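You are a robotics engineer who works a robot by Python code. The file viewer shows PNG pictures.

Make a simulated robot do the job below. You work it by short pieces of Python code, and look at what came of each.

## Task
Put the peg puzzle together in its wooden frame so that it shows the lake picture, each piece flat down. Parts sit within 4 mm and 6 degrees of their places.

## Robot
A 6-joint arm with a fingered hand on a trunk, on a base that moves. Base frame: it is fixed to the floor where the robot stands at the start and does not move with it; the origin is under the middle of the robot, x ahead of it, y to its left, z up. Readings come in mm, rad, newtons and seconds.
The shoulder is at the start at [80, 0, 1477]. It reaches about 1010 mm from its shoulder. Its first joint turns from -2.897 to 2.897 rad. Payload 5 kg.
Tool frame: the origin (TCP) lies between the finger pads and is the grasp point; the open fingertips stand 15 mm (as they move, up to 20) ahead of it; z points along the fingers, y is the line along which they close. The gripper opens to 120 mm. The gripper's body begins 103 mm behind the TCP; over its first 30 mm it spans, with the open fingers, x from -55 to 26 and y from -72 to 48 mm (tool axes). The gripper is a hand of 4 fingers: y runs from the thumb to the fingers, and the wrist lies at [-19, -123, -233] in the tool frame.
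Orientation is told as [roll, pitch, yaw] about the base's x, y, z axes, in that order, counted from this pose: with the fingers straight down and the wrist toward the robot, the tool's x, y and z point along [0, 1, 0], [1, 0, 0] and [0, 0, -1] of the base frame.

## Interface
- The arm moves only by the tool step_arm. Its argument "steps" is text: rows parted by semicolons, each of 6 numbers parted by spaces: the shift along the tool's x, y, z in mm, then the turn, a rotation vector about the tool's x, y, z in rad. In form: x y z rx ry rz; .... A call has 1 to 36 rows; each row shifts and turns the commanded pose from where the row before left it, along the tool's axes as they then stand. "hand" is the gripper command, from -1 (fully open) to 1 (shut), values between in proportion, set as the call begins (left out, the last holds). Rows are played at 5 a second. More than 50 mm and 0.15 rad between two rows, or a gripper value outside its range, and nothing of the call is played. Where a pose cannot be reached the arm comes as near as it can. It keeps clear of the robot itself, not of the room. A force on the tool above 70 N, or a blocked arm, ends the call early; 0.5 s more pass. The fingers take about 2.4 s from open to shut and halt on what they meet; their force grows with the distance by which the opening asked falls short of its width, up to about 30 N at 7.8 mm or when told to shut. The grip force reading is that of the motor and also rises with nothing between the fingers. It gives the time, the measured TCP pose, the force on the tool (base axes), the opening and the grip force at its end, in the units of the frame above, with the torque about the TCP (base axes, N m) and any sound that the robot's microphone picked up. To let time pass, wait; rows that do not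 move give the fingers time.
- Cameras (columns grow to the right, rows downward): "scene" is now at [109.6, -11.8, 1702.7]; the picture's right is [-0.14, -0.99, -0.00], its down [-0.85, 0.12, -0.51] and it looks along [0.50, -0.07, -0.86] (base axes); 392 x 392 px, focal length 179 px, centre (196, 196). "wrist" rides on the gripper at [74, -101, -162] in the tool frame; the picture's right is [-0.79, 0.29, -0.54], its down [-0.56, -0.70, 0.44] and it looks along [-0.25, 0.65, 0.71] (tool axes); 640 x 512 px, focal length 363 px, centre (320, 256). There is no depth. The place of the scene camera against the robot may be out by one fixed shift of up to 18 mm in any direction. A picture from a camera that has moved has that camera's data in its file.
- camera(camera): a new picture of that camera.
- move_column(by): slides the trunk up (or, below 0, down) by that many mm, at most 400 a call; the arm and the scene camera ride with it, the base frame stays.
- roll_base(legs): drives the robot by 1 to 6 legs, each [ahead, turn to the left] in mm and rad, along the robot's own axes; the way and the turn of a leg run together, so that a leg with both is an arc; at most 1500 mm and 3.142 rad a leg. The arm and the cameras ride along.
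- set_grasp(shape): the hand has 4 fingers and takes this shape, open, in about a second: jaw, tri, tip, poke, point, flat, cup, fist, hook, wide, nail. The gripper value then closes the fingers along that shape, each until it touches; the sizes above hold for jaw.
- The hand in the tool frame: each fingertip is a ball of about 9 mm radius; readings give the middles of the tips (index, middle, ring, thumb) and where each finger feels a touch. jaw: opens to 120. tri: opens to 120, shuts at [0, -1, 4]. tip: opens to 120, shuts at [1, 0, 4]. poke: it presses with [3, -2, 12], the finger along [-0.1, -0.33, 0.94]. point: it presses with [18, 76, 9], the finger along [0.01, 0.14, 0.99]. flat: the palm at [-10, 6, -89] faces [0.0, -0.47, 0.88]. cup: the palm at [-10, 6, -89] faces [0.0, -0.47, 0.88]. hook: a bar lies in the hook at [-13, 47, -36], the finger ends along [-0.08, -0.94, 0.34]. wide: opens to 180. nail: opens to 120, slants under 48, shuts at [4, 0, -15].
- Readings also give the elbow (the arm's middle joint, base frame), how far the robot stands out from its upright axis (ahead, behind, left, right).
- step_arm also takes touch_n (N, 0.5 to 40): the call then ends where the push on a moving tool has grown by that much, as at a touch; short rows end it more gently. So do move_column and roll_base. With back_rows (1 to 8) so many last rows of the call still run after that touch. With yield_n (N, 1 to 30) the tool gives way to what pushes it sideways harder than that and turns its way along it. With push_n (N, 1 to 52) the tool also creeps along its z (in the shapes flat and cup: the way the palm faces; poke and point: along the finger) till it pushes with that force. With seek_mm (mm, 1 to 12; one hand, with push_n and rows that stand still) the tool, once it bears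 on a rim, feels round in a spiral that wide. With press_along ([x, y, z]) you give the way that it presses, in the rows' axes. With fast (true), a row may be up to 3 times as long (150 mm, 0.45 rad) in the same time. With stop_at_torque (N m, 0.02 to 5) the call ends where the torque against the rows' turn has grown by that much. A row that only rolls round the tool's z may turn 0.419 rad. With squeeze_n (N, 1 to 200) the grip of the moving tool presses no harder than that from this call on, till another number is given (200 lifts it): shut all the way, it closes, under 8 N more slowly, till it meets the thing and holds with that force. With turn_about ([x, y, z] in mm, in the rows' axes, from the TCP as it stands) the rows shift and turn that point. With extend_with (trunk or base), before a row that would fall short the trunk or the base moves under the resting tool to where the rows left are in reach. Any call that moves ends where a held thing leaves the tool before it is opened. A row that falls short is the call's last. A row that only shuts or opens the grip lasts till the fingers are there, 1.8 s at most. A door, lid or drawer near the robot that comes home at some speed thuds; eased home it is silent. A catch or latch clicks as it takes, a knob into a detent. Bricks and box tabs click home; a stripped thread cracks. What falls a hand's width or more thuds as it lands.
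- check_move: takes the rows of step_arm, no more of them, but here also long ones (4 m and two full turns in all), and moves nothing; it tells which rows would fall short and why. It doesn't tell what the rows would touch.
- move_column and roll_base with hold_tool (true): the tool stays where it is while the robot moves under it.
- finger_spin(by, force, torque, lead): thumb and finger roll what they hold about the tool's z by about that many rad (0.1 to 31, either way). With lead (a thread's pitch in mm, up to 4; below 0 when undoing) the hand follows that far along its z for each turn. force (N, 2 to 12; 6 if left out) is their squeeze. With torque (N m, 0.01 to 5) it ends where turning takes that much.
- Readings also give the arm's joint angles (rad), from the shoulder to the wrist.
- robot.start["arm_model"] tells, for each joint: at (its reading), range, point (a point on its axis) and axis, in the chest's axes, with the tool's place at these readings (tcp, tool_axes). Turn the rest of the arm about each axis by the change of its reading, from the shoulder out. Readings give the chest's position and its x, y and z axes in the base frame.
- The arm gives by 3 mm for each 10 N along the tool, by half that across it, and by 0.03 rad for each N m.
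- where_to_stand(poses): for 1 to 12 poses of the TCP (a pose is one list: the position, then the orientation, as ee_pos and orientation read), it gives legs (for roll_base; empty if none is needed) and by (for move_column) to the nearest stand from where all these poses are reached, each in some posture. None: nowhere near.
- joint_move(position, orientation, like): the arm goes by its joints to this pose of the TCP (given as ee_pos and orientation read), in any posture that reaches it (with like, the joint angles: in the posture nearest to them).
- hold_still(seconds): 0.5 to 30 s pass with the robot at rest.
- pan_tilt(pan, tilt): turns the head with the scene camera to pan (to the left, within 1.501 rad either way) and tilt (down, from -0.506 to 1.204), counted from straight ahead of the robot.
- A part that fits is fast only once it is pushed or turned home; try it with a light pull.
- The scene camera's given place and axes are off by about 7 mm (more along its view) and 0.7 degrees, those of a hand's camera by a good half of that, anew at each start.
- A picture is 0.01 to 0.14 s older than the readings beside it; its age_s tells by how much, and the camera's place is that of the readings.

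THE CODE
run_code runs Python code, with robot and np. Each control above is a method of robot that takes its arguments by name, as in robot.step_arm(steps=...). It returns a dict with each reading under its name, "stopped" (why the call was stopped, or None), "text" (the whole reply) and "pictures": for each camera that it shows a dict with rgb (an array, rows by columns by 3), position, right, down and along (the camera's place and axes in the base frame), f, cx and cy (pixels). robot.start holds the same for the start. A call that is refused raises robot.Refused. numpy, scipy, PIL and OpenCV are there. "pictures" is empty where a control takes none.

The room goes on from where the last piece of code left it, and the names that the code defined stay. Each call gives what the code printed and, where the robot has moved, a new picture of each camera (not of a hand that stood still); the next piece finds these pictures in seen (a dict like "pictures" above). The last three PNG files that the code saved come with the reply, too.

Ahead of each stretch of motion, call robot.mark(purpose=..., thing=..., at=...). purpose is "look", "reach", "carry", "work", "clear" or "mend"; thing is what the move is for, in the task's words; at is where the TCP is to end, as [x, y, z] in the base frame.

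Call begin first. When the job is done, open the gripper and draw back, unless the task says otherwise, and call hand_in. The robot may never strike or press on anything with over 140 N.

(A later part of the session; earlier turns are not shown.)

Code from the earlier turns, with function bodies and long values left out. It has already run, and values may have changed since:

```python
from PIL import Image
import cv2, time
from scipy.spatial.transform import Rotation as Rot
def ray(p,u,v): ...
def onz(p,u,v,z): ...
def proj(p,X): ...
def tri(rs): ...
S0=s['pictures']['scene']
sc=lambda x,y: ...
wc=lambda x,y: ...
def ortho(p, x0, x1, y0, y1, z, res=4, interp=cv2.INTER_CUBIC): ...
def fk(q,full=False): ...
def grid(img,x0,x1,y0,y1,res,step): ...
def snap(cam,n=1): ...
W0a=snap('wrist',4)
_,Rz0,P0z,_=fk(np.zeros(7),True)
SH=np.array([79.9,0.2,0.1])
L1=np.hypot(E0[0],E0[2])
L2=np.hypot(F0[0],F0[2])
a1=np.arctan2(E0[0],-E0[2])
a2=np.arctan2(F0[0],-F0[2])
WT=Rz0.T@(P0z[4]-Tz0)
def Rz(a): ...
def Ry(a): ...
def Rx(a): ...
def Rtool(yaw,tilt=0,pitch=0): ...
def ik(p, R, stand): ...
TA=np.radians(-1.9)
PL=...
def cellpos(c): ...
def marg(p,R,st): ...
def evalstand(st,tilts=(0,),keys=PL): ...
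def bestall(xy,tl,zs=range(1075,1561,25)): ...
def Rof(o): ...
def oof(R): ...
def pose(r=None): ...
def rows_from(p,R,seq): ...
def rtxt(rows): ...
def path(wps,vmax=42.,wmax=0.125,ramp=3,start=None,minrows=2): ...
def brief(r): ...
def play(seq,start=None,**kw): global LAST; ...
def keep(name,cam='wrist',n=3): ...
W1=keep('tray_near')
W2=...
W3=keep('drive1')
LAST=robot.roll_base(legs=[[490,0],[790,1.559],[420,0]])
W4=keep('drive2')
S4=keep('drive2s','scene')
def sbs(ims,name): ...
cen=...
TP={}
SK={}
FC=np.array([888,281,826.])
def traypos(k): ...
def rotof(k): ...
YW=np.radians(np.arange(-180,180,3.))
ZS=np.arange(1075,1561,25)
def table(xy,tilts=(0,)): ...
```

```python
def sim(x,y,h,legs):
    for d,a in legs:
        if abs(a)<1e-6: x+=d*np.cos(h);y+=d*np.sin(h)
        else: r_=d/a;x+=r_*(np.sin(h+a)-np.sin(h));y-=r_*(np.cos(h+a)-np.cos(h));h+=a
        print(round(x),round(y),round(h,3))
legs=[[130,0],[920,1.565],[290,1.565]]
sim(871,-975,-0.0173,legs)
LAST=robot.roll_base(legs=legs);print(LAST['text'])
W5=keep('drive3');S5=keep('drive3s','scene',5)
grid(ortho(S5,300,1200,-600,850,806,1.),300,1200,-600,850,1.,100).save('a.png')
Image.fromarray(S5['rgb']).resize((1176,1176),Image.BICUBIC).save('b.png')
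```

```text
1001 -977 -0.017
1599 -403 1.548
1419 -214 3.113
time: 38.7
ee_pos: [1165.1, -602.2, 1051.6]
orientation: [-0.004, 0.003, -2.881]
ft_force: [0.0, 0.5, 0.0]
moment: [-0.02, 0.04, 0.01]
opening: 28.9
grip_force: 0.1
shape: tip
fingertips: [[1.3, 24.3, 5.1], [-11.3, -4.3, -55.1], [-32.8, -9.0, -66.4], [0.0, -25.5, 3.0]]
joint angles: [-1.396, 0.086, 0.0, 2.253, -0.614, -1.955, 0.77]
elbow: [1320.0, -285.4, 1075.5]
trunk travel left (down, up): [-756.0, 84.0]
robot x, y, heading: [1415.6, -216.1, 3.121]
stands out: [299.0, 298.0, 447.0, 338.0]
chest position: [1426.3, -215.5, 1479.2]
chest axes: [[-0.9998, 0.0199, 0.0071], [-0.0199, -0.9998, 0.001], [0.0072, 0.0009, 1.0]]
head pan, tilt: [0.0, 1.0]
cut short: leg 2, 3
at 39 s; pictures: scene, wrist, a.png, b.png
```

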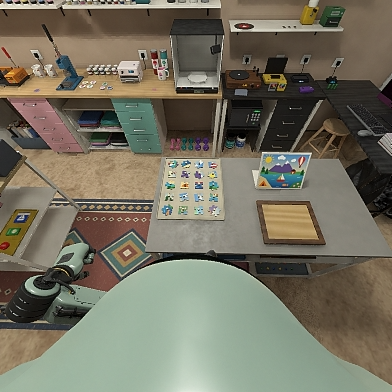

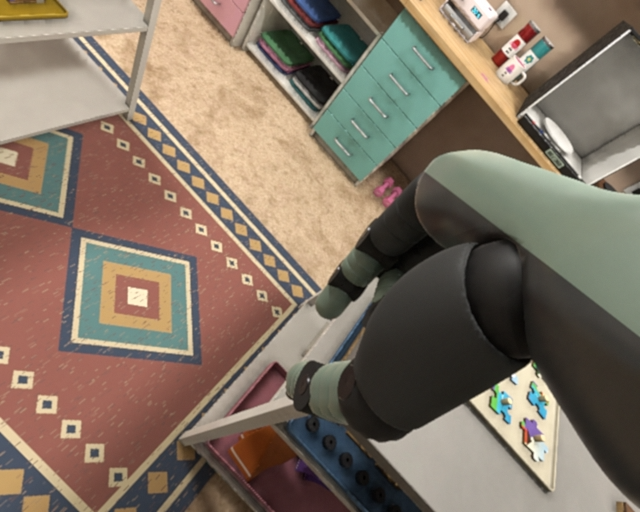

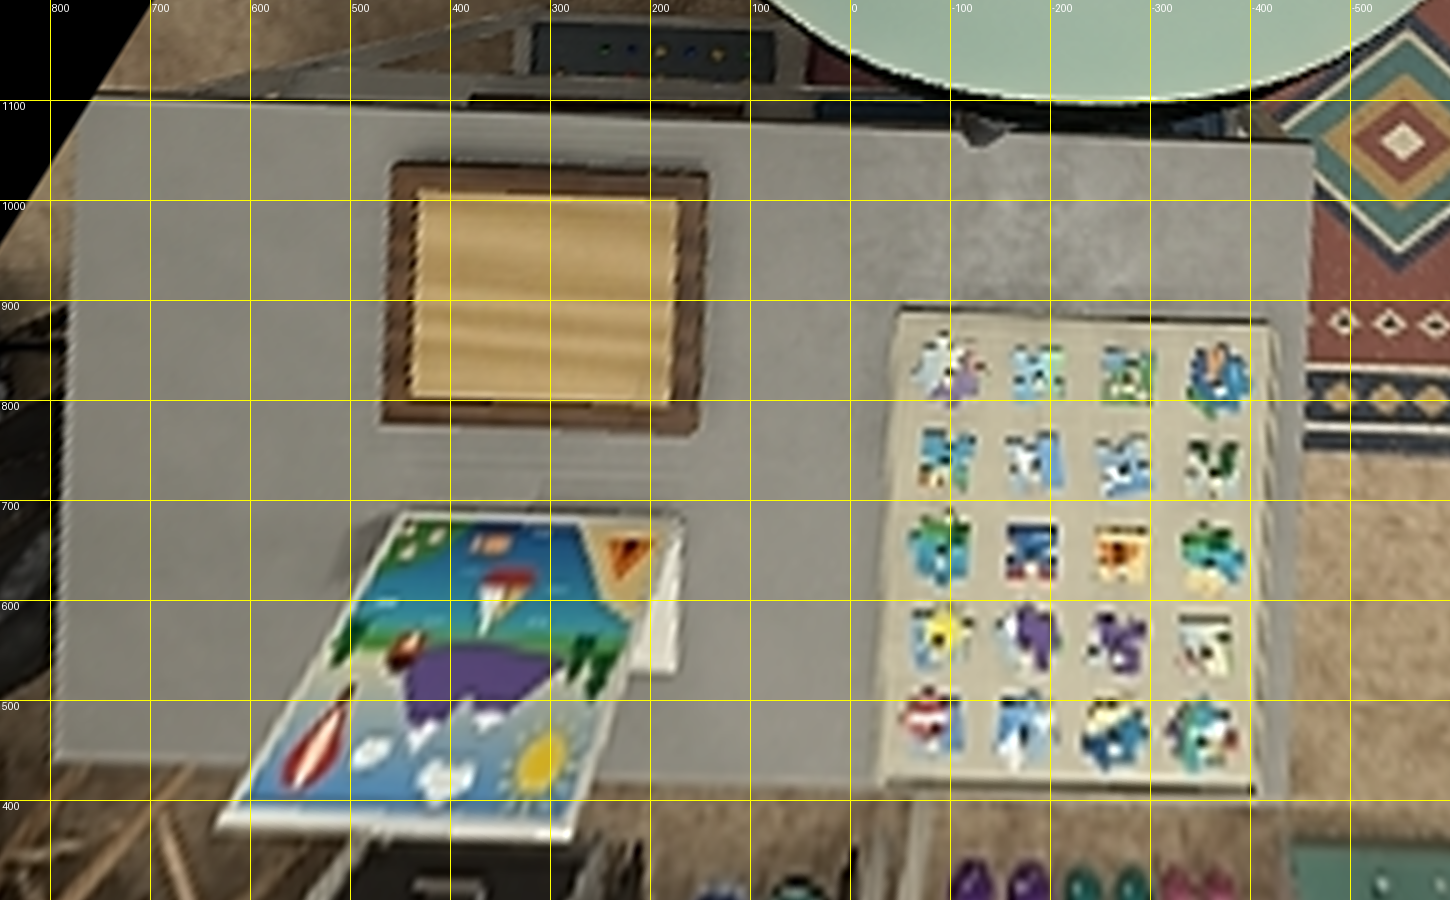

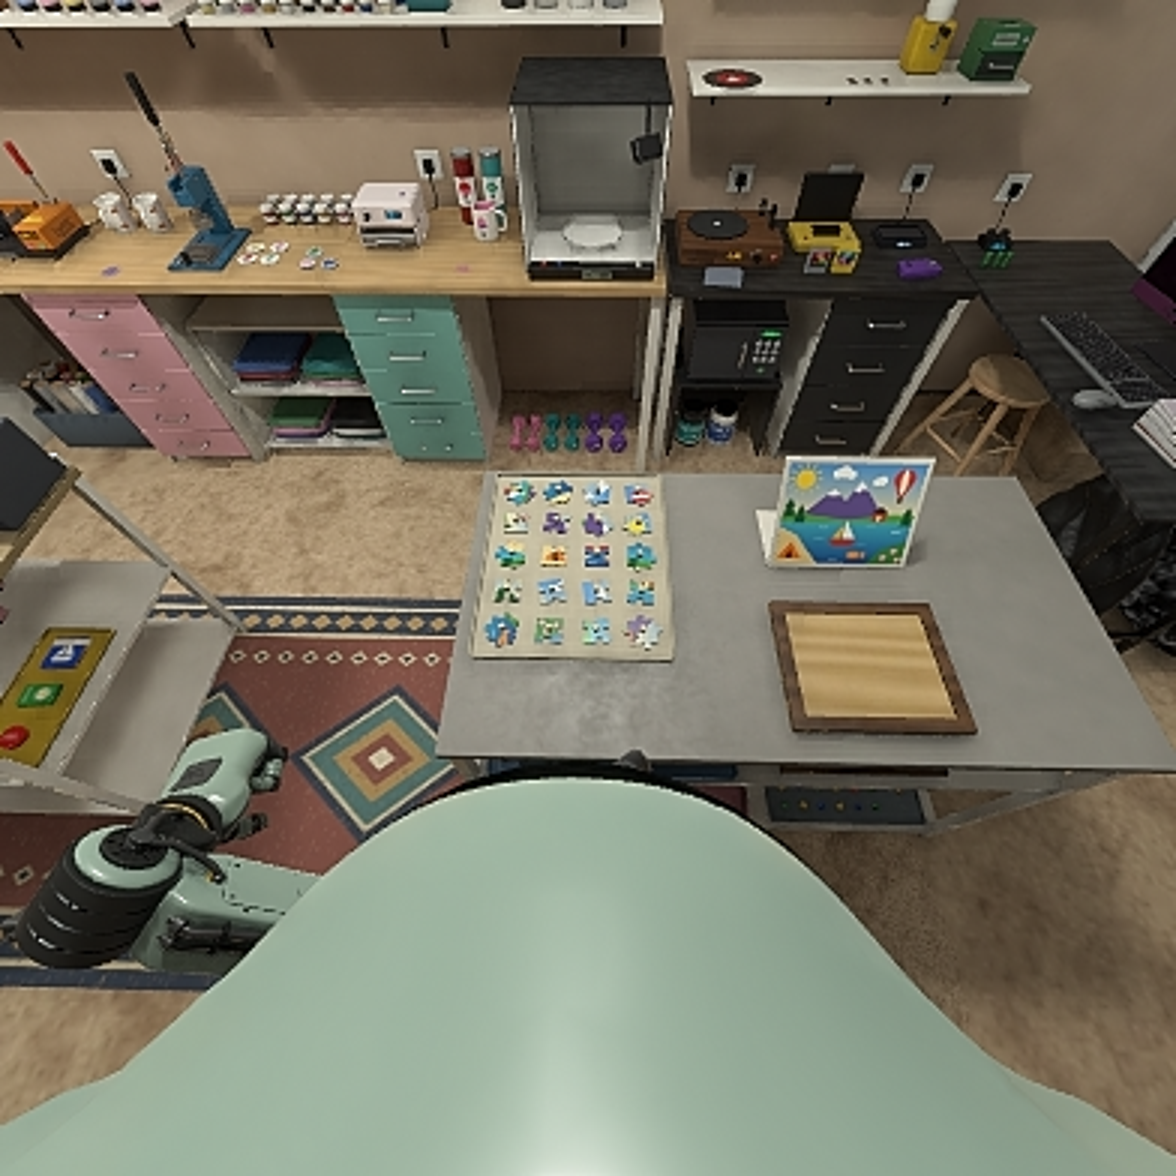

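```python
print(onz(W5,552,491,808),onz(W1,238,64,808))
print('shelf corner/leg foot',onz(W5,181,438,0), 'top edge',onz(W5,424,511,803),onz(W5,385,450,803))
for x in (470,450,430,410,390,370):
    print(x,robot.where_to_stand(poses=[[x,-215,826,0,0,3.12]])['text'].replace('\n',' '))
Image.fromarray(S5['rgb']).crop((245,145,320,195)).resize((1200,800),Image.LANCZOS).save('a.png')
```

```text
[875.426 -32.936 808.   ] [881.066 -49.896 808.   ]
shelf corner/leg foot [1029.461 -455.833    0.   ] top edge [1067.391 -275.377  803.   ] [1045.266 -362.919  803.   ]
470 legs: [[0.0, 0.726], [903.1, 0.0], [0.0, -0.988]] by: -300.0
450 legs: [[0.0, 0.726], [903.1, 0.0], [0.0, -0.988]] by: -300.0
430 legs: [[0.0, 0.726], [903.1, 0.0], [0.0, -0.988]] by: -300.0
410 legs: [[0.0, 0.726], [903.1, 0.0], [0.0, -0.988]] by: -300.0
390 legs: [[0.0, 0.675], [960.5, 0.0], [0.0, -0.937]] by: -300.0
370 legs: [[0.0, 0.675], [960.5, 0.0], [0.0, -0.937]] by: -300.0
at 39 s; pictures: scene, wrist, a.png
```

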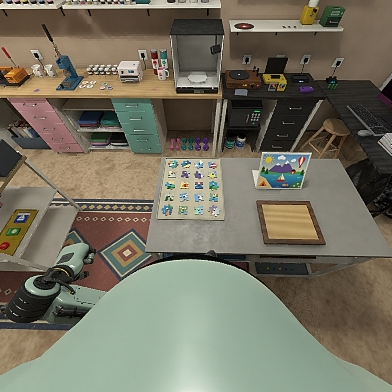

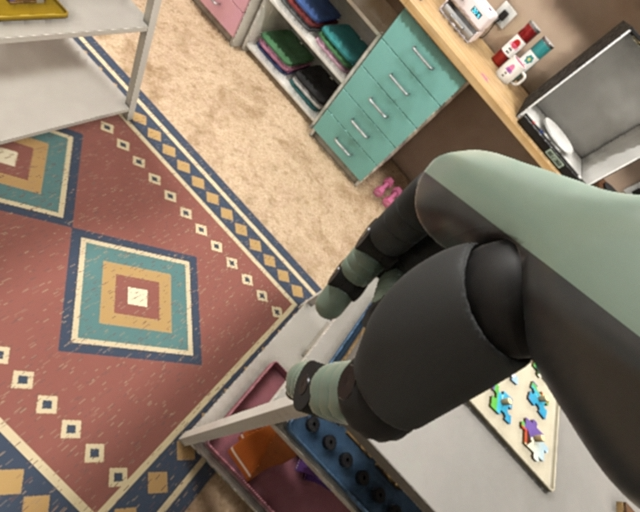

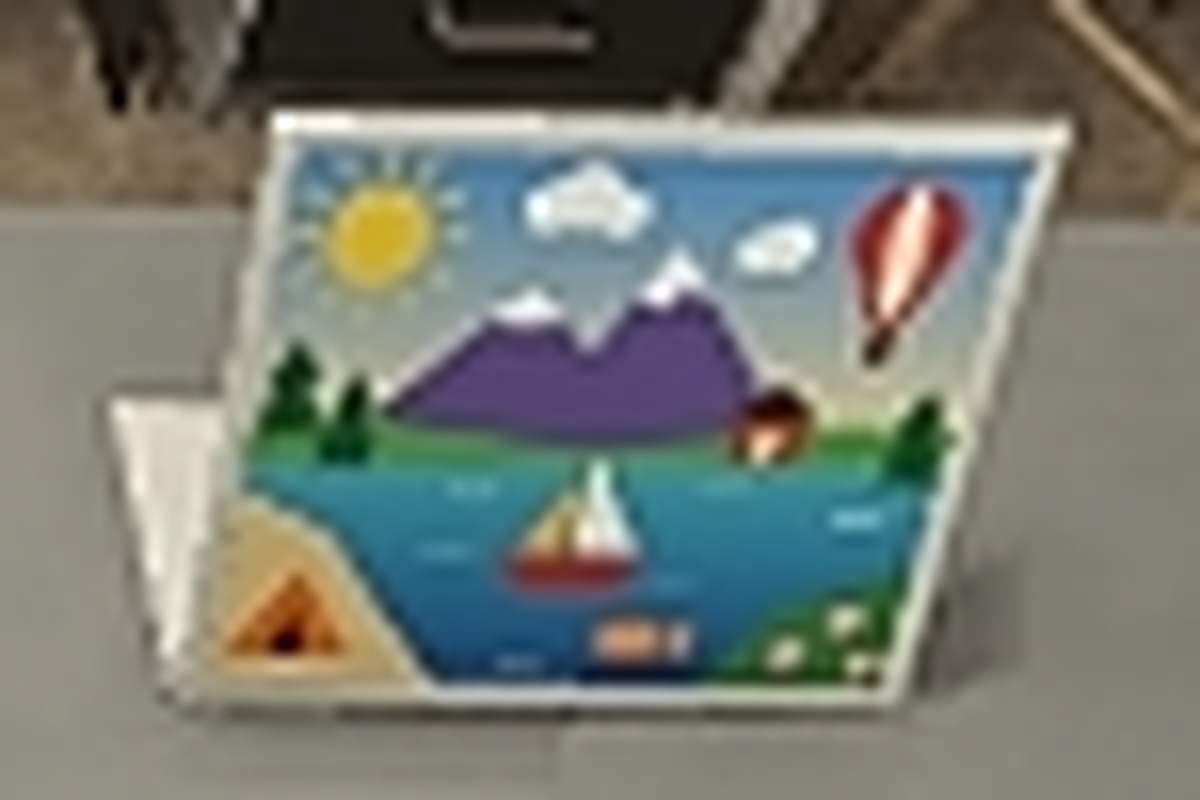

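```python
a=np.array(grid(ortho(W5,800,1200,-600,0,803,2.),800,1200,-600,0,2.,50))
b=np.array(grid(ortho(W4,900,1200,-600,-300,803,2.),900,1200,-600,-300,2.,50))
sbs([a,b],'a.png')
```

```text
at 39 s; pictures: a.png
```

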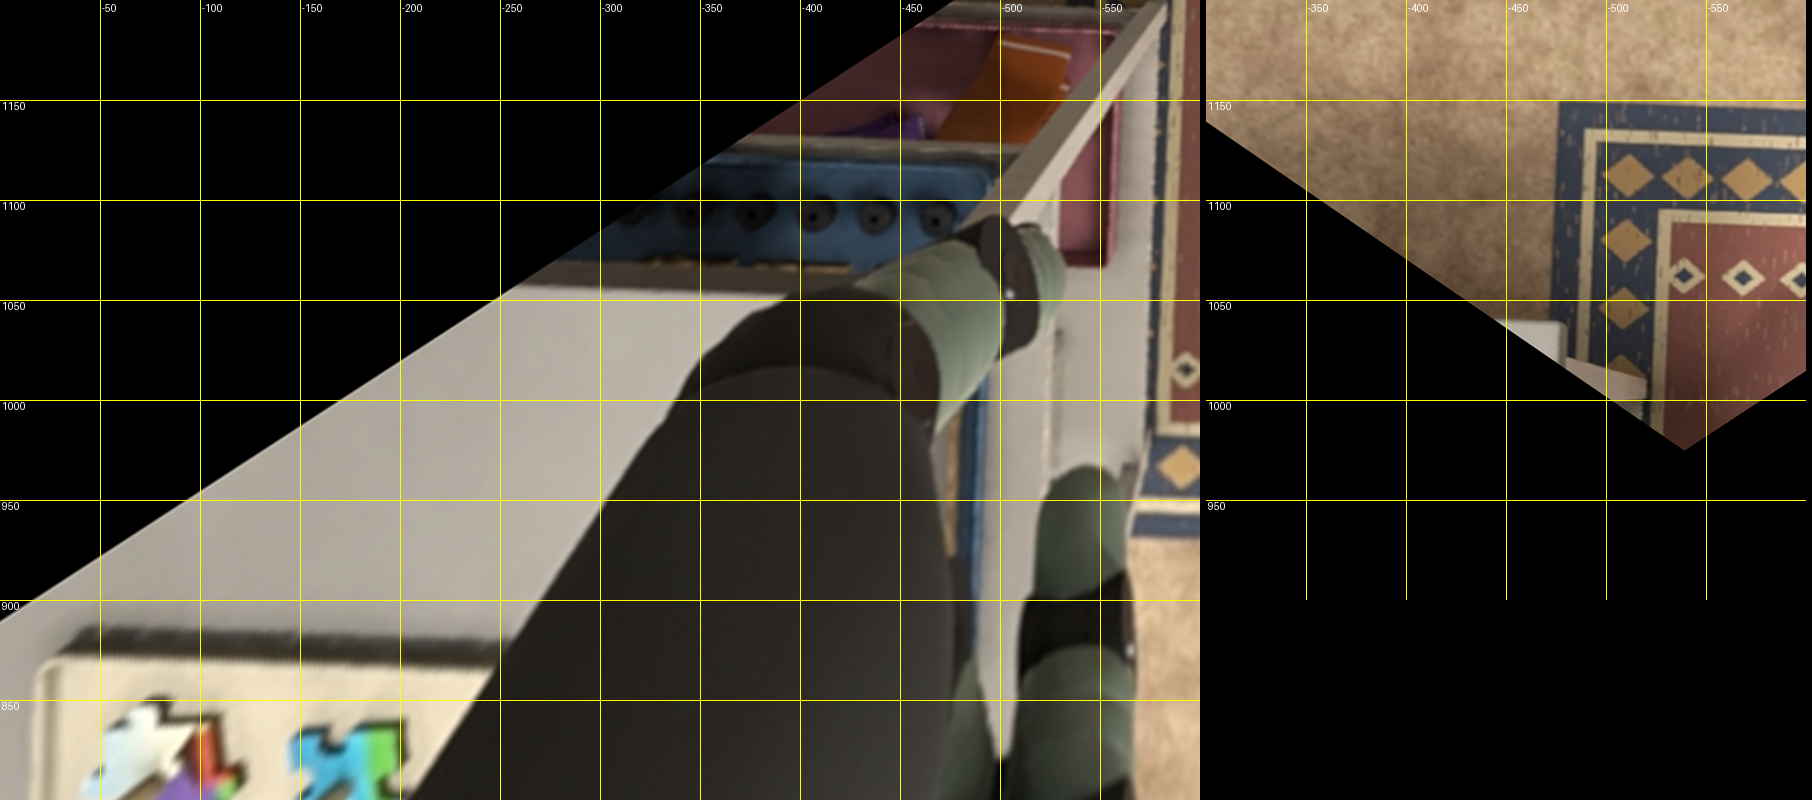

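```python
LAST=robot.roll_base(legs=[[44,-0.012]]);print(LAST['text'])
```

```text
time: 40.2
ee_pos: [1124.1, -604.8, 1051.2]
orientation: [-0.012, 0.001, -2.892]
ft_force: [0.2, 0.5, 0.3]
moment: [0.04, 0.04, -0.02]
opening: 28.9
grip_force: 0.1
shape: tip
fingertips: [[1.3, 24.3, 5.1], [-11.3, -4.3, -55.1], [-32.8, -9.0, -66.4], [0.0, -25.5, 3.0]]
joint angles: [-1.405, 0.091, 0.0, 2.244, -0.62, -1.957, 0.773]
elbow: [1280.2, -285.6, 1078.9]
trunk travel left (down, up): [-756.0, 84.0]
robot x, y, heading: [1372.2, -217.3, 3.117]
stands out: [296.0, 298.0, 454.0, 338.0]
chest position: [1389.7, -221.4, 1479.2]
chest axes: [[-0.9994, 0.0318, 0.0109], [-0.0319, -0.9995, -0.0029], [0.0108, -0.0033, 0.9999]]
head pan, tilt: [0.0, 1.0]
at 40 s; pictures: scene, wrist
```

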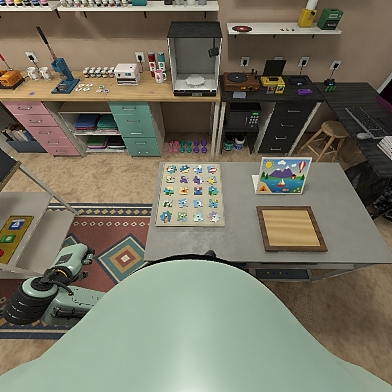

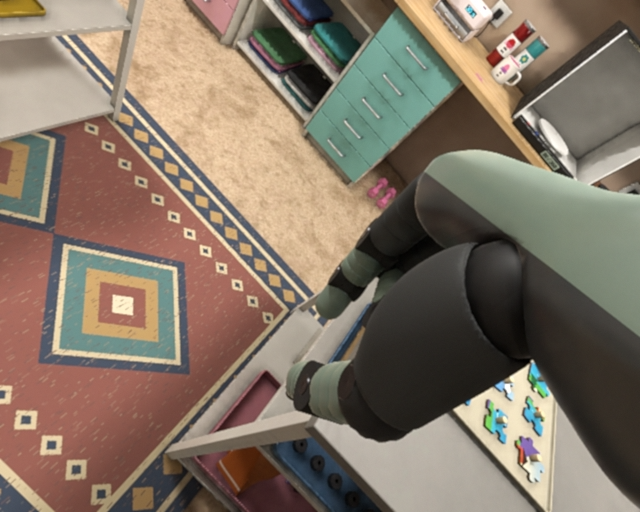

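```python
r=robot.camera(camera='wrist');print(r['text']);print({k:v for k,v in r['pictures']['wrist'].items() if k!='rgb'})
print({k:v for k,v in seen['wrist'].items() if k!='rgb'})
print({k:v for k,v in robot.camera(camera='scene')['pictures']['scene'].items() if k!='rgb'})
print({k:v for k,v in S5.items() if k not in('rgb','reading')})
```

```text
taken
{'position': array([1240.7, -654. , 1211.5]), 'right': array([-0.472,  0.688,  0.551]), 'down': array([ 0.54 ,  0.72 , -0.435]), 'along': array([-0.696,  0.092, -0.712]), 'f': 363.3, 'cx': 320.0, 'cy': 256.0, 'age_s': 0.042}
{'position': array([1240.7, -654. , 1211.5]), 'right': array([-0.472,  0.688,  0.551]), 'down': array([ 0.54 ,  0.72 , -0.435]), 'along': array([-0.696,  0.092, -0.712]), 'f': 363.3, 'cx': 320.0, 'cy': 256.0, 'age_s': 0.042}
{'position': array([1277.8, -218.1, 1708.6]), 'right': array([0.032, 1.   , 0.003]), 'down': array([ 0.835, -0.025, -0.549]), 'along': array([-0.549,  0.02 , -0.836]), 'f': 178.6, 'cx': 196.0, 'cy': 196.0, 'age_s': 0.015}
{'position': array([1314.9, -213.2, 1708.2]), 'right': array([ 0.02 ,  1.   , -0.001]), 'down': array([ 0.837, -0.017, -0.546]), 'along': array([-0.546,  0.01 , -0.838]), 'f': 178.6, 'cx': 196.0, 'cy': 196.0, 'age_s': 0.024, 'name': 'drive3s', 'cam': 'scene', 'ee': (array([1165.1, -602.2, 1051.6]), array([[ 0.258, -0.966,  0.002],
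       [-0.966, -0.258,  0.005],
       [-0.004, -0.003, -1.   ]]))}
at 40 s; pictures: none, as the robot has not moved
```

```python
def chest(z=None):
    c=np.array(LAST['chest position']);H=np.array(LAST['chest axes']).T
    U,_,Vt=np.linalg.svd(H);H=U@Vt
    if z is not None: c=c+H[:,2]*(z-c[2])
    return c,H
def ik(p,R,ch):
    c,Hh=ch
    ww=p+R@WT
    w=(ww-c)@Hh-SH; Rc=Hh.T@R
    az=np.arctan2(w[...,1],w[...,0]);r=np.hypot(w[...,0],w[...,1]);D=np.hypot(r,w[...,2])
    Dc=np.minimum(D,L1+L2-1e-3)
    phi=np.arctan2(r,-w[...,2])
    al=np.arccos(np.clip((L1**2+Dc**2-L2**2)/(2*L1*Dc),-1,1));be=np.arccos(np.clip((L2**2+Dc**2-L1**2)/(2*L2*Dc),-1,1))
    q2=phi-al-a1;q4=phi+be-a2-q2
    Rf=Rz(az)@Ry(-(q2+q4))
    M=np.swapaxes(Rf,-1,-2)@Rc@Rz0.T
    b=np.arccos(np.clip(M[...,2,2],-1,1));a=np.arctan2(M[...,1,2],M[...,0,2]);g=np.arctan2(M[...,2,1],-M[...,2,0])
    el=np.stack([L1*np.sin(phi-al)*np.cos(az),L1*np.sin(phi-al)*np.sin(az),-L1*np.cos(phi-al)],-1)+SH
    return np.stack([-az,q2,q4,-a,-b,-g],-1),D,el@Hh.T+c,ww
print(ik(*pose(),chest()),LAST['joint angles'])
def marg(p,R,ch):
    q,D,el,ww=ik(p,R,ch)
    return np.minimum.reduce([(746-D)/200,2.0-np.abs(q[...,4]),(2.86-np.abs(q[...,3])),(3.0-np.abs(q[...,5])),2.56-q[...,2],2.86-np.abs(q[...,0]),(el[...,2]-900)/100])
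FC=np.array([894,292,826.])
ZS=np.arange(1150,1480,25)
for tl in ((0,),np.radians([-20,-10,0,10,20])):
  print('     ',ZS)
  for k in sorted(PL,key=lambda k:PL[k][0]):
    row=[]
    for z in ZS:
        ch=chest(z)
        row.append(max(np.minimum(np.minimum(marg(traypos(k),Rtool(YW,t),ch),marg(cellpos(PL[k][0]),Rtool(YW+rotof(k),t),ch)),marg(cellpos(PL[k][0])+[0,0,35],Rtool(YW+rotof(k),t),ch)).max() for t in tl))
    print(PL[k][0],k,round(np.degrees(rotof(k))),' '.join('%5.2f'%x for x in row))
```

```text
(array([-1.403,  0.088,  2.245, -0.616, -1.953,  0.772]), np.float64(398.04584296743354), array([1290.744, -290.593, 1077.993]), array([1238.891, -558.359, 1284.515])) [-1.405, 0.091, 0.0, 2.244, -0.62, -1.957, 0.773]
      [1150 1175 1200 1225 1250 1275 1300 1325 1350 1375 1400 1425 1450 1475]
(0, 0) (3, 0) 82 -0.00  0.06  0.13  0.17  0.19  0.20  0.20  0.17  0.12  0.07  0.01 -0.05 -0.11 -0.18
(0, 1) (1, 2) -10 -0.12 -0.08 -0.03  0.02  0.11  0.22  0.35  0.49  0.58  0.55  0.49  0.42  0.35  0.27
(0, 2) (4, 1) 98 -0.08 -0.10 -0.12 -0.14 -0.17 -0.21 -0.25 -0.29 -0.33 -0.38 -0.43 -0.48 -0.54 -0.60
(0, 3) (1, 1) -100 -0.14 -0.07  0.01  0.10  0.19  0.29  0.40  0.35  0.30  0.25  0.19  0.12  0.06 -0.01
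(0, 4) (4, 0) -97  0.03  0.01 -0.02 -0.04 -0.07 -0.11 -0.15 -0.19 -0.24 -0.28 -0.34 -0.39 -0.45 -0.51
(1, 0) (1, 3) 0 -0.33 -0.27 -0.19 -0.10  0.00  0.14  0.35  0.50  0.56  0.62  0.68  0.61  0.53  0.45
(1, 1) (3, 1) 97 -0.02  0.05  0.07  0.08  0.10  0.11  0.13  0.10  0.05 -0.00 -0.06 -0.12 -0.18 -0.25
(1, 2) (3, 2) 99  0.04  0.06  0.08  0.10  0.07  0.03 -0.01 -0.05 -0.10 -0.15 -0.20 -0.26 -0.32 -0.38
(1, 3) (0, 0) 80 -0.40 -0.32 -0.31 -0.23 -0.13  0.00  0.14  0.15  0.15  0.15  0.15  0.14  0.13  0.12
(1, 4) (3, 3) 89 -0.06 -0.08 -0.10 -0.13 -0.16 -0.19 -0.23 -0.27 -0.31 -0.36 -0.41 -0.47 -0.52 -0.58
(2, 0) (2, 3) 171 -0.24 -0.23 -0.20 -0.11 -0.00  0.11  0.12  0.12  0.13  0.13  0.13  0.14  0.14  0.08
(2, 1) (0, 1) -96 -0.42 -0.35 -0.25 -0.16 -0.06  0.06  0.19  0.34  0.51  0.61  0.67  0.70  0.63  0.55
(2, 2) (4, 3) 96 -0.12 -0.09 -0.09 -0.12 -0.15 -0.18 -0.22 -0.26 -0.31 -0.36 -0.41 -0.46 -0.52 -0.58
(2, 3) (1, 0) 6 -0.19 -0.14 -0.09  0.01  0.11  0.22  0.35  0.50  0.54  0.52  0.46  0.39  0.32  0.25
(2, 4) (2, 0) 185  0.16  0.20  0.24  0.28  0.30  0.26  0.22  0.17  0.12  0.07  0.01 -0.05 -0.11 -0.18
(3, 0) (2, 2) 4 -0.35 -0.28 -0.19 -0.11 -0.01  0.10  0.23  0.36  0.49  0.48  0.45  0.39  0.32  0.24
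(3, 1) (4, 2) -77 -0.38 -0.31 -0.25 -0.19 -0.12 -0.11 -0.15 -0.19 -0.23 -0.28 -0.33 -0.39 -0.45 -0.51
(3, 2) (2, 1) -1 -0.19 -0.11 -0.03  0.07  0.20  0.31  0.42  0.54  0.56  0.54  0.48  0.41  0.34  0.26
(3, 3) (0, 3) -82 -0.33 -0.25 -0.17 -0.07  0.02  0.13  0.26  0.40  0.55  0.65  0.58  0.51  0.44  0.36
(3, 4) (0, 2) 181 -0.40 -0.32 -0.23 -0.14 -0.04  0.08  0.21  0.31  0.32  0.32  0.31  0.29  0.26  0.19
      [1150 1175 1200 1225 1250 1275 1300 1325 1350 1375 1400 1425 1450 1475]
(0, 0) (3, 0) 82  0.04  0.12  0.18  0.25  0.27  0.28  0.26  0.21  0.16  0.10  0.04 -0.03 -0.09 -0.16
(0, 1) (1, 2) -10 -0.12 -0.08 -0.03  0.07  0.17  0.28  0.40  0.53  0.65  0.62  0.57  0.49  0.42  0.34
(0, 2) (4, 1) 98 -0.05 -0.08 -0.10 -0.13 -0.16 -0.20 -0.24 -0.28 -0.33 -0.38 -0.43 -0.48 -0.54 -0.60
(0, 3) (1, 1) -100 -0.06 -0.01  0.06  0.14  0.23  0.33  0.43  0.46  0.40  0.34  0.27  0.21  0.14  0.06
(0, 4) (4, 0) -97  0.17  0.15  0.12  0.09  0.05  0.02 -0.03 -0.07 -0.13 -0.18 -0.24 -0.30 -0.36 -0.42
(1, 0) (1, 3) 0 -0.17 -0.12 -0.06 -0.05  0.01  0.15  0.35  0.52  0.64  0.70  0.72  0.65  0.57  0.48
(1, 1) (3, 1) 97  0.05  0.11  0.14  0.16  0.17  0.18  0.14  0.10  0.05 -0.00 -0.06 -0.12 -0.18 -0.25
(1, 2) (3, 2) 99  0.12  0.14  0.13  0.10  0.08  0.04  0.00 -0.04 -0.09 -0.14 -0.19 -0.25 -0.31 -0.37
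(1, 3) (0, 0) 80 -0.34 -0.32 -0.26 -0.16 -0.06  0.06  0.19  0.23  0.23  0.23  0.22  0.20  0.19  0.14
(1, 4) (3, 3) 89 -0.05 -0.07 -0.09 -0.12 -0.15 -0.18 -0.22 -0.26 -0.30 -0.35 -0.40 -0.46 -0.51 -0.57
(2, 0) (2, 3) 171 -0.23 -0.20 -0.12 -0.03  0.06  0.17  0.19  0.21  0.21  0.21  0.21  0.21  0.15  0.08
(2, 1) (0, 1) -96 -0.39 -0.32 -0.24 -0.15 -0.05  0.08  0.20  0.35  0.51  0.69  0.76  0.77  0.69  0.60
(2, 2) (4, 3) 96 -0.04 -0.06 -0.08 -0.11 -0.14 -0.17 -0.21 -0.26 -0.30 -0.35 -0.40 -0.46 -0.52 -0.58
(2, 3) (1, 0) 6 -0.18 -0.14 -0.05  0.05  0.16  0.28  0.40  0.54  0.61  0.57  0.53  0.47  0.39  0.31
(2, 4) (2, 0) 185  0.16  0.20  0.25  0.28  0.31  0.27  0.23  0.18  0.13  0.08  0.02 -0.04 -0.11 -0.17
(3, 0) (2, 2) 4 -0.30 -0.23 -0.15 -0.05  0.03  0.13  0.25  0.38  0.53  0.57  0.54  0.46  0.39  0.31
(3, 1) (4, 2) -77 -0.37 -0.31 -0.25 -0.18 -0.12 -0.05 -0.03 -0.07 -0.12 -0.18 -0.23 -0.29 -0.36 -0.42
(3, 2) (2, 1) -1 -0.11 -0.08 -0.02  0.07  0.20  0.31  0.42  0.55  0.65  0.62  0.55  0.48  0.40  0.32
(3, 3) (0, 3) -82 -0.26 -0.19 -0.11 -0.02  0.06  0.18  0.29  0.42  0.56  0.70  0.66  0.58  0.50  0.42
(3, 4) (0, 2) 181 -0.40 -0.32 -0.19 -0.10  0.01  0.12  0.24  0.36  0.39  0.38  0.37  0.36  0.31  0.23
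at 40 s; pictures: none, as the robot has not moved
```

```python
robot.mark(purpose="reach",thing="sun piece (top left corner)",at=[545,-95,828])
tgt=(np.array([745,-225,1085.]),Rtool(np.radians(170.)))
seq=path([(np.array([930,-440,1070.]),Rtool(np.radians(184.))),tgt])
c=robot.check_move(steps=rtxt(rows_from(*pose(),seq)))['text'];print(len(seq),c)
assert c.startswith('every')
play(seq);print(LAST['chest position'],LAST['chest axes'],LAST['stands out'],pose()[0]-tgt[0],Rot.from_matrix(pose()[1]@tgt[1].T).as_rotvec())
W6=keep('tray_hi')
Image.fromarray(ortho(W6,370,900,-450,-30,812,2.4)).save('a.png')
```

```text
16 every row is in reach
fingertips at the last pose, as now bent (base frame): [[715.0, -216.0, 1075.0], [745.0, -209.0, 1135.0], [752.0, -188.0, 1146.0], [764.0, -223.0, 1077.0]]
t 44.6 pos [740.2, -220.3, 1079.8] ori [0.003, 0.011, 2.968] F [-0.7, -0.8, -0.2] open 28.9 grip 0.1 stopped None q [-0.079, 0.314, 0.0, 2.028, -0.14, -1.717, 0.154] chestz 1479.5
[1374.2, -199.4, 1479.5] [[-0.9995, 0.0315, 0.0004], [-0.0315, -0.9994, 0.0111], [0.0007, 0.0111, 0.9999]] [691.0, 296.0, 338.0, 340.0] [-4.8  4.7 -5.2] [-0.005 -0.01   0.001]
at 45 s; pictures: scene, wrist, a.png
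```

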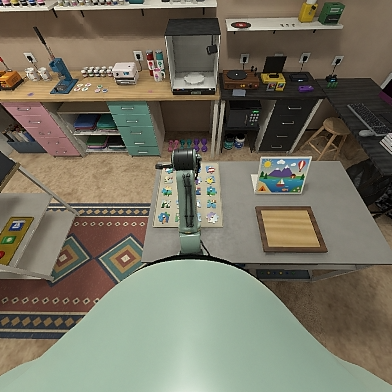

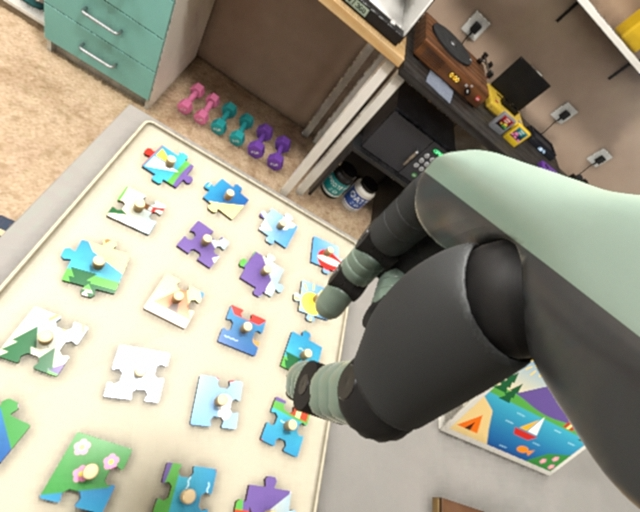

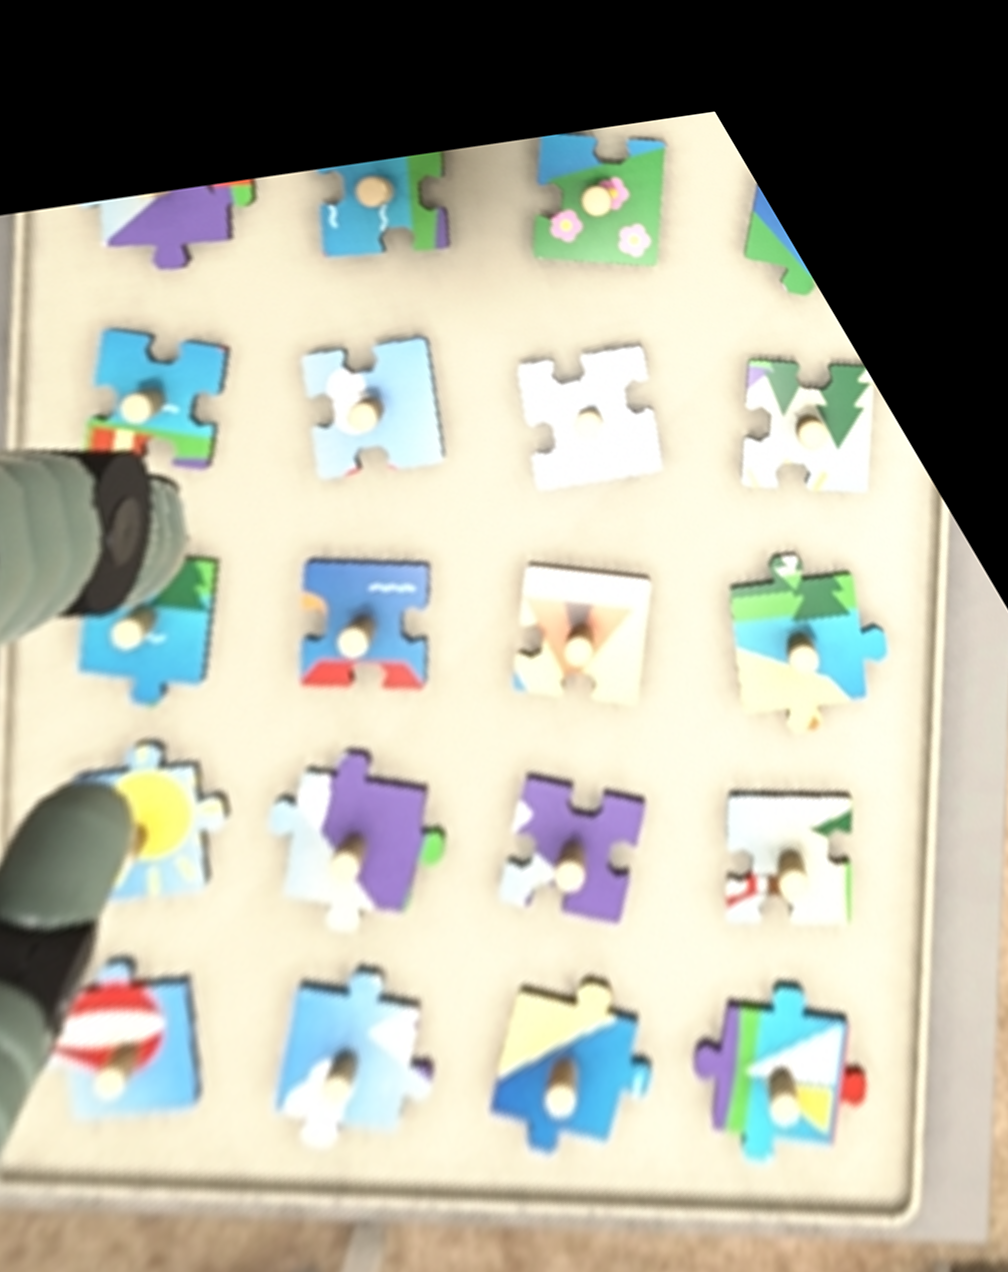

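```python
LAST=robot.move_column(by=-175);brief(LAST);print(LAST['chest position'],LAST['chest axes'],LAST['elbow'])
W7=keep('tray_lo',n=4)
Image.fromarray(ortho(W7,500,850,-400,-50,812,3.6)).save('a.png')
```

```text
t 47.3 pos [738.8, -218.0, 906.3] ori [0.003, 0.009, 2.968] F [0.2, -0.2, -0.2] open 28.9 grip 0.1 stopped None q [-0.075, 0.316, 0.0, 2.026, -0.138, -1.716, 0.15] chestz 1304.0
[1374.1, -200.6, 1304.0] [[-0.9995, 0.0315, 0.0005], [-0.0315, -0.9994, 0.0116], [0.0008, 0.0115, 0.9999]] [1133.2, -221.9, 926.6]
at 47 s; pictures: scene, wrist, a.png
```

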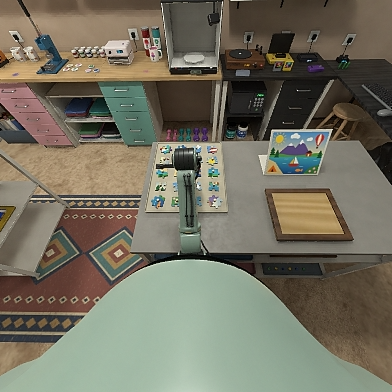

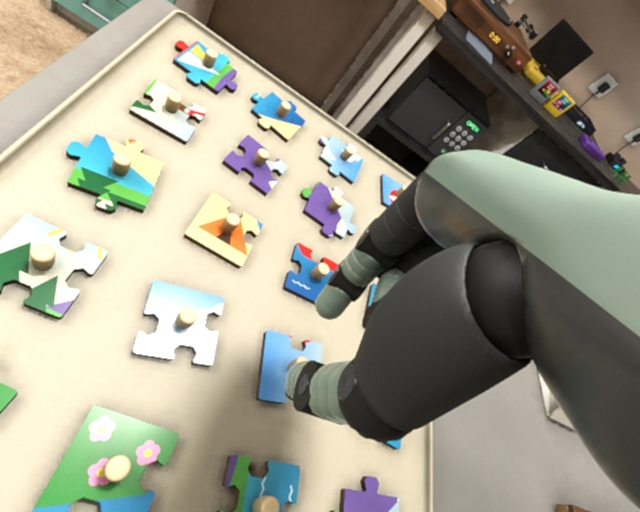

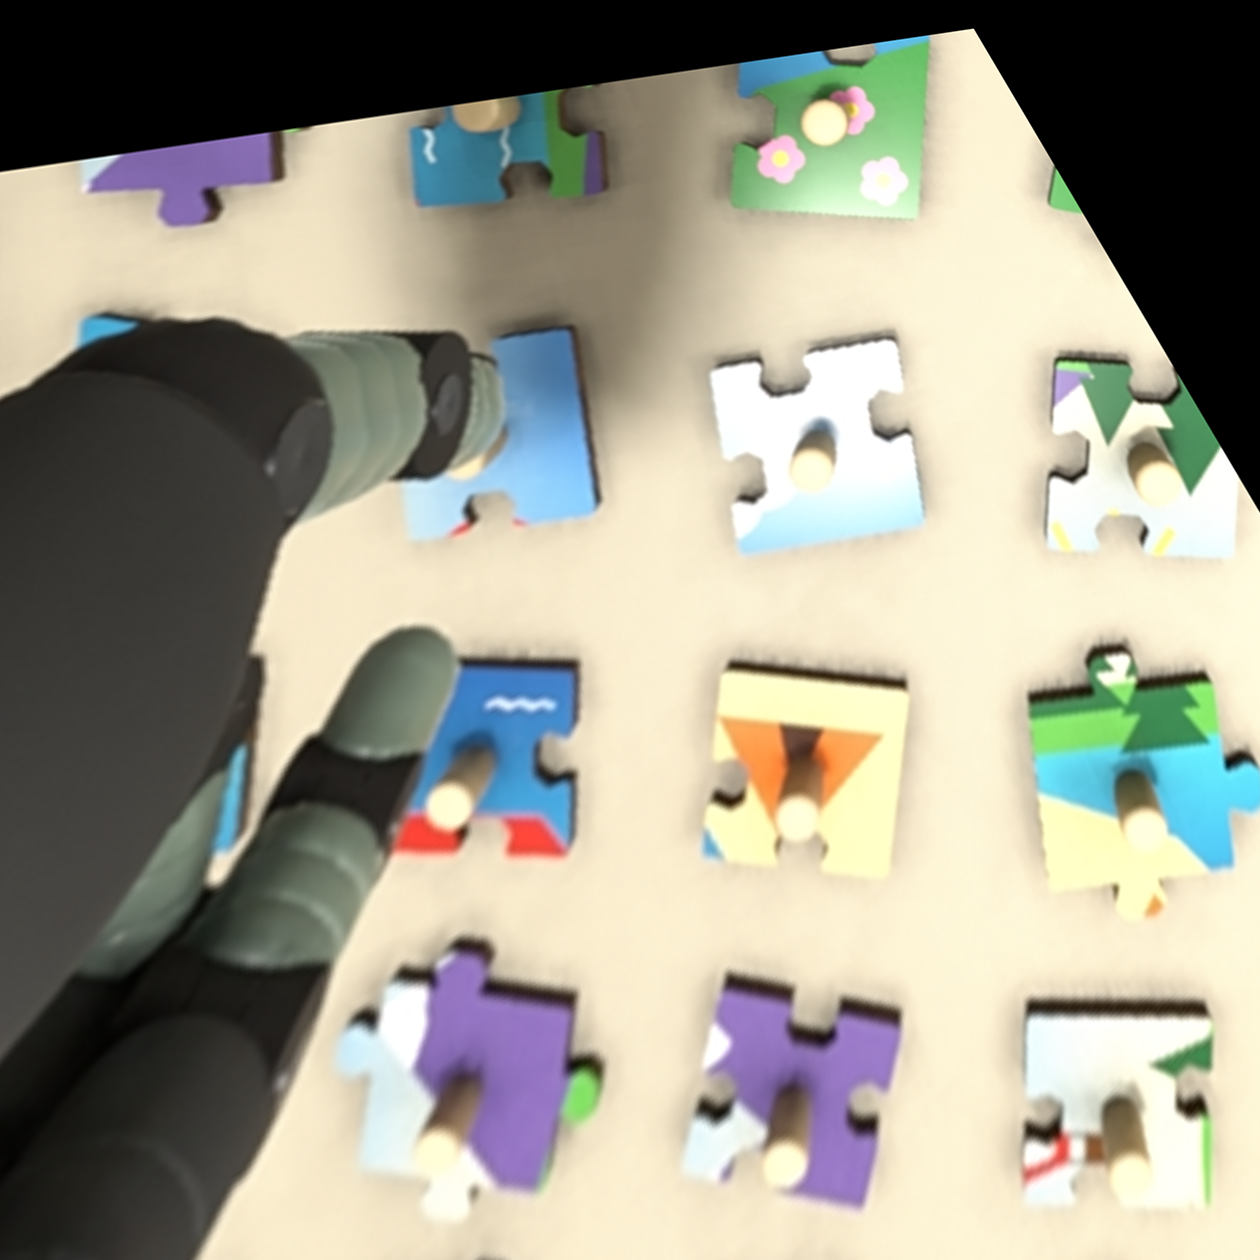

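```python
def orthop(p,c,ang,half,z,res,interp=cv2.INTER_CUBIC,rgb=None):
    # local picture: right = direction ang, up = ang+90deg
    n=int(2*half*res);t=(np.arange(n)+.5)/res-half
    U,V=np.meshgrid(t,-t)
    X=c[0]+U*np.cos(ang)-V*np.sin(ang);Y=c[1]+U*np.sin(ang)+V*np.cos(ang)
    uv=proj(p,np.stack([X,Y,np.full_like(X,z)],-1)).astype(np.float32)
    return cv2.remap(p['rgb'] if rgb is None else rgb,uv[...,0]-.5,uv[...,1]-.5,interp)
def c7(u,v,z=819): return onz(W7,*proj(W7,[850-v/3.6,-50-u/3.6,812]),z)
sbs([orthop(W7,c7(818,443),np.radians(-82),32,819,14),orthop(W7,c7(185,170),np.radians(-84),32,819,14)],'a.png')
sbs([orthop(W7,c7(1130,783),np.radians(-83),40,819,11),orthop(W7,c7(830,115),np.radians(-93),40,819,11)],'b.png')
```

```text
at 47 s; pictures: a.png, b.png
```

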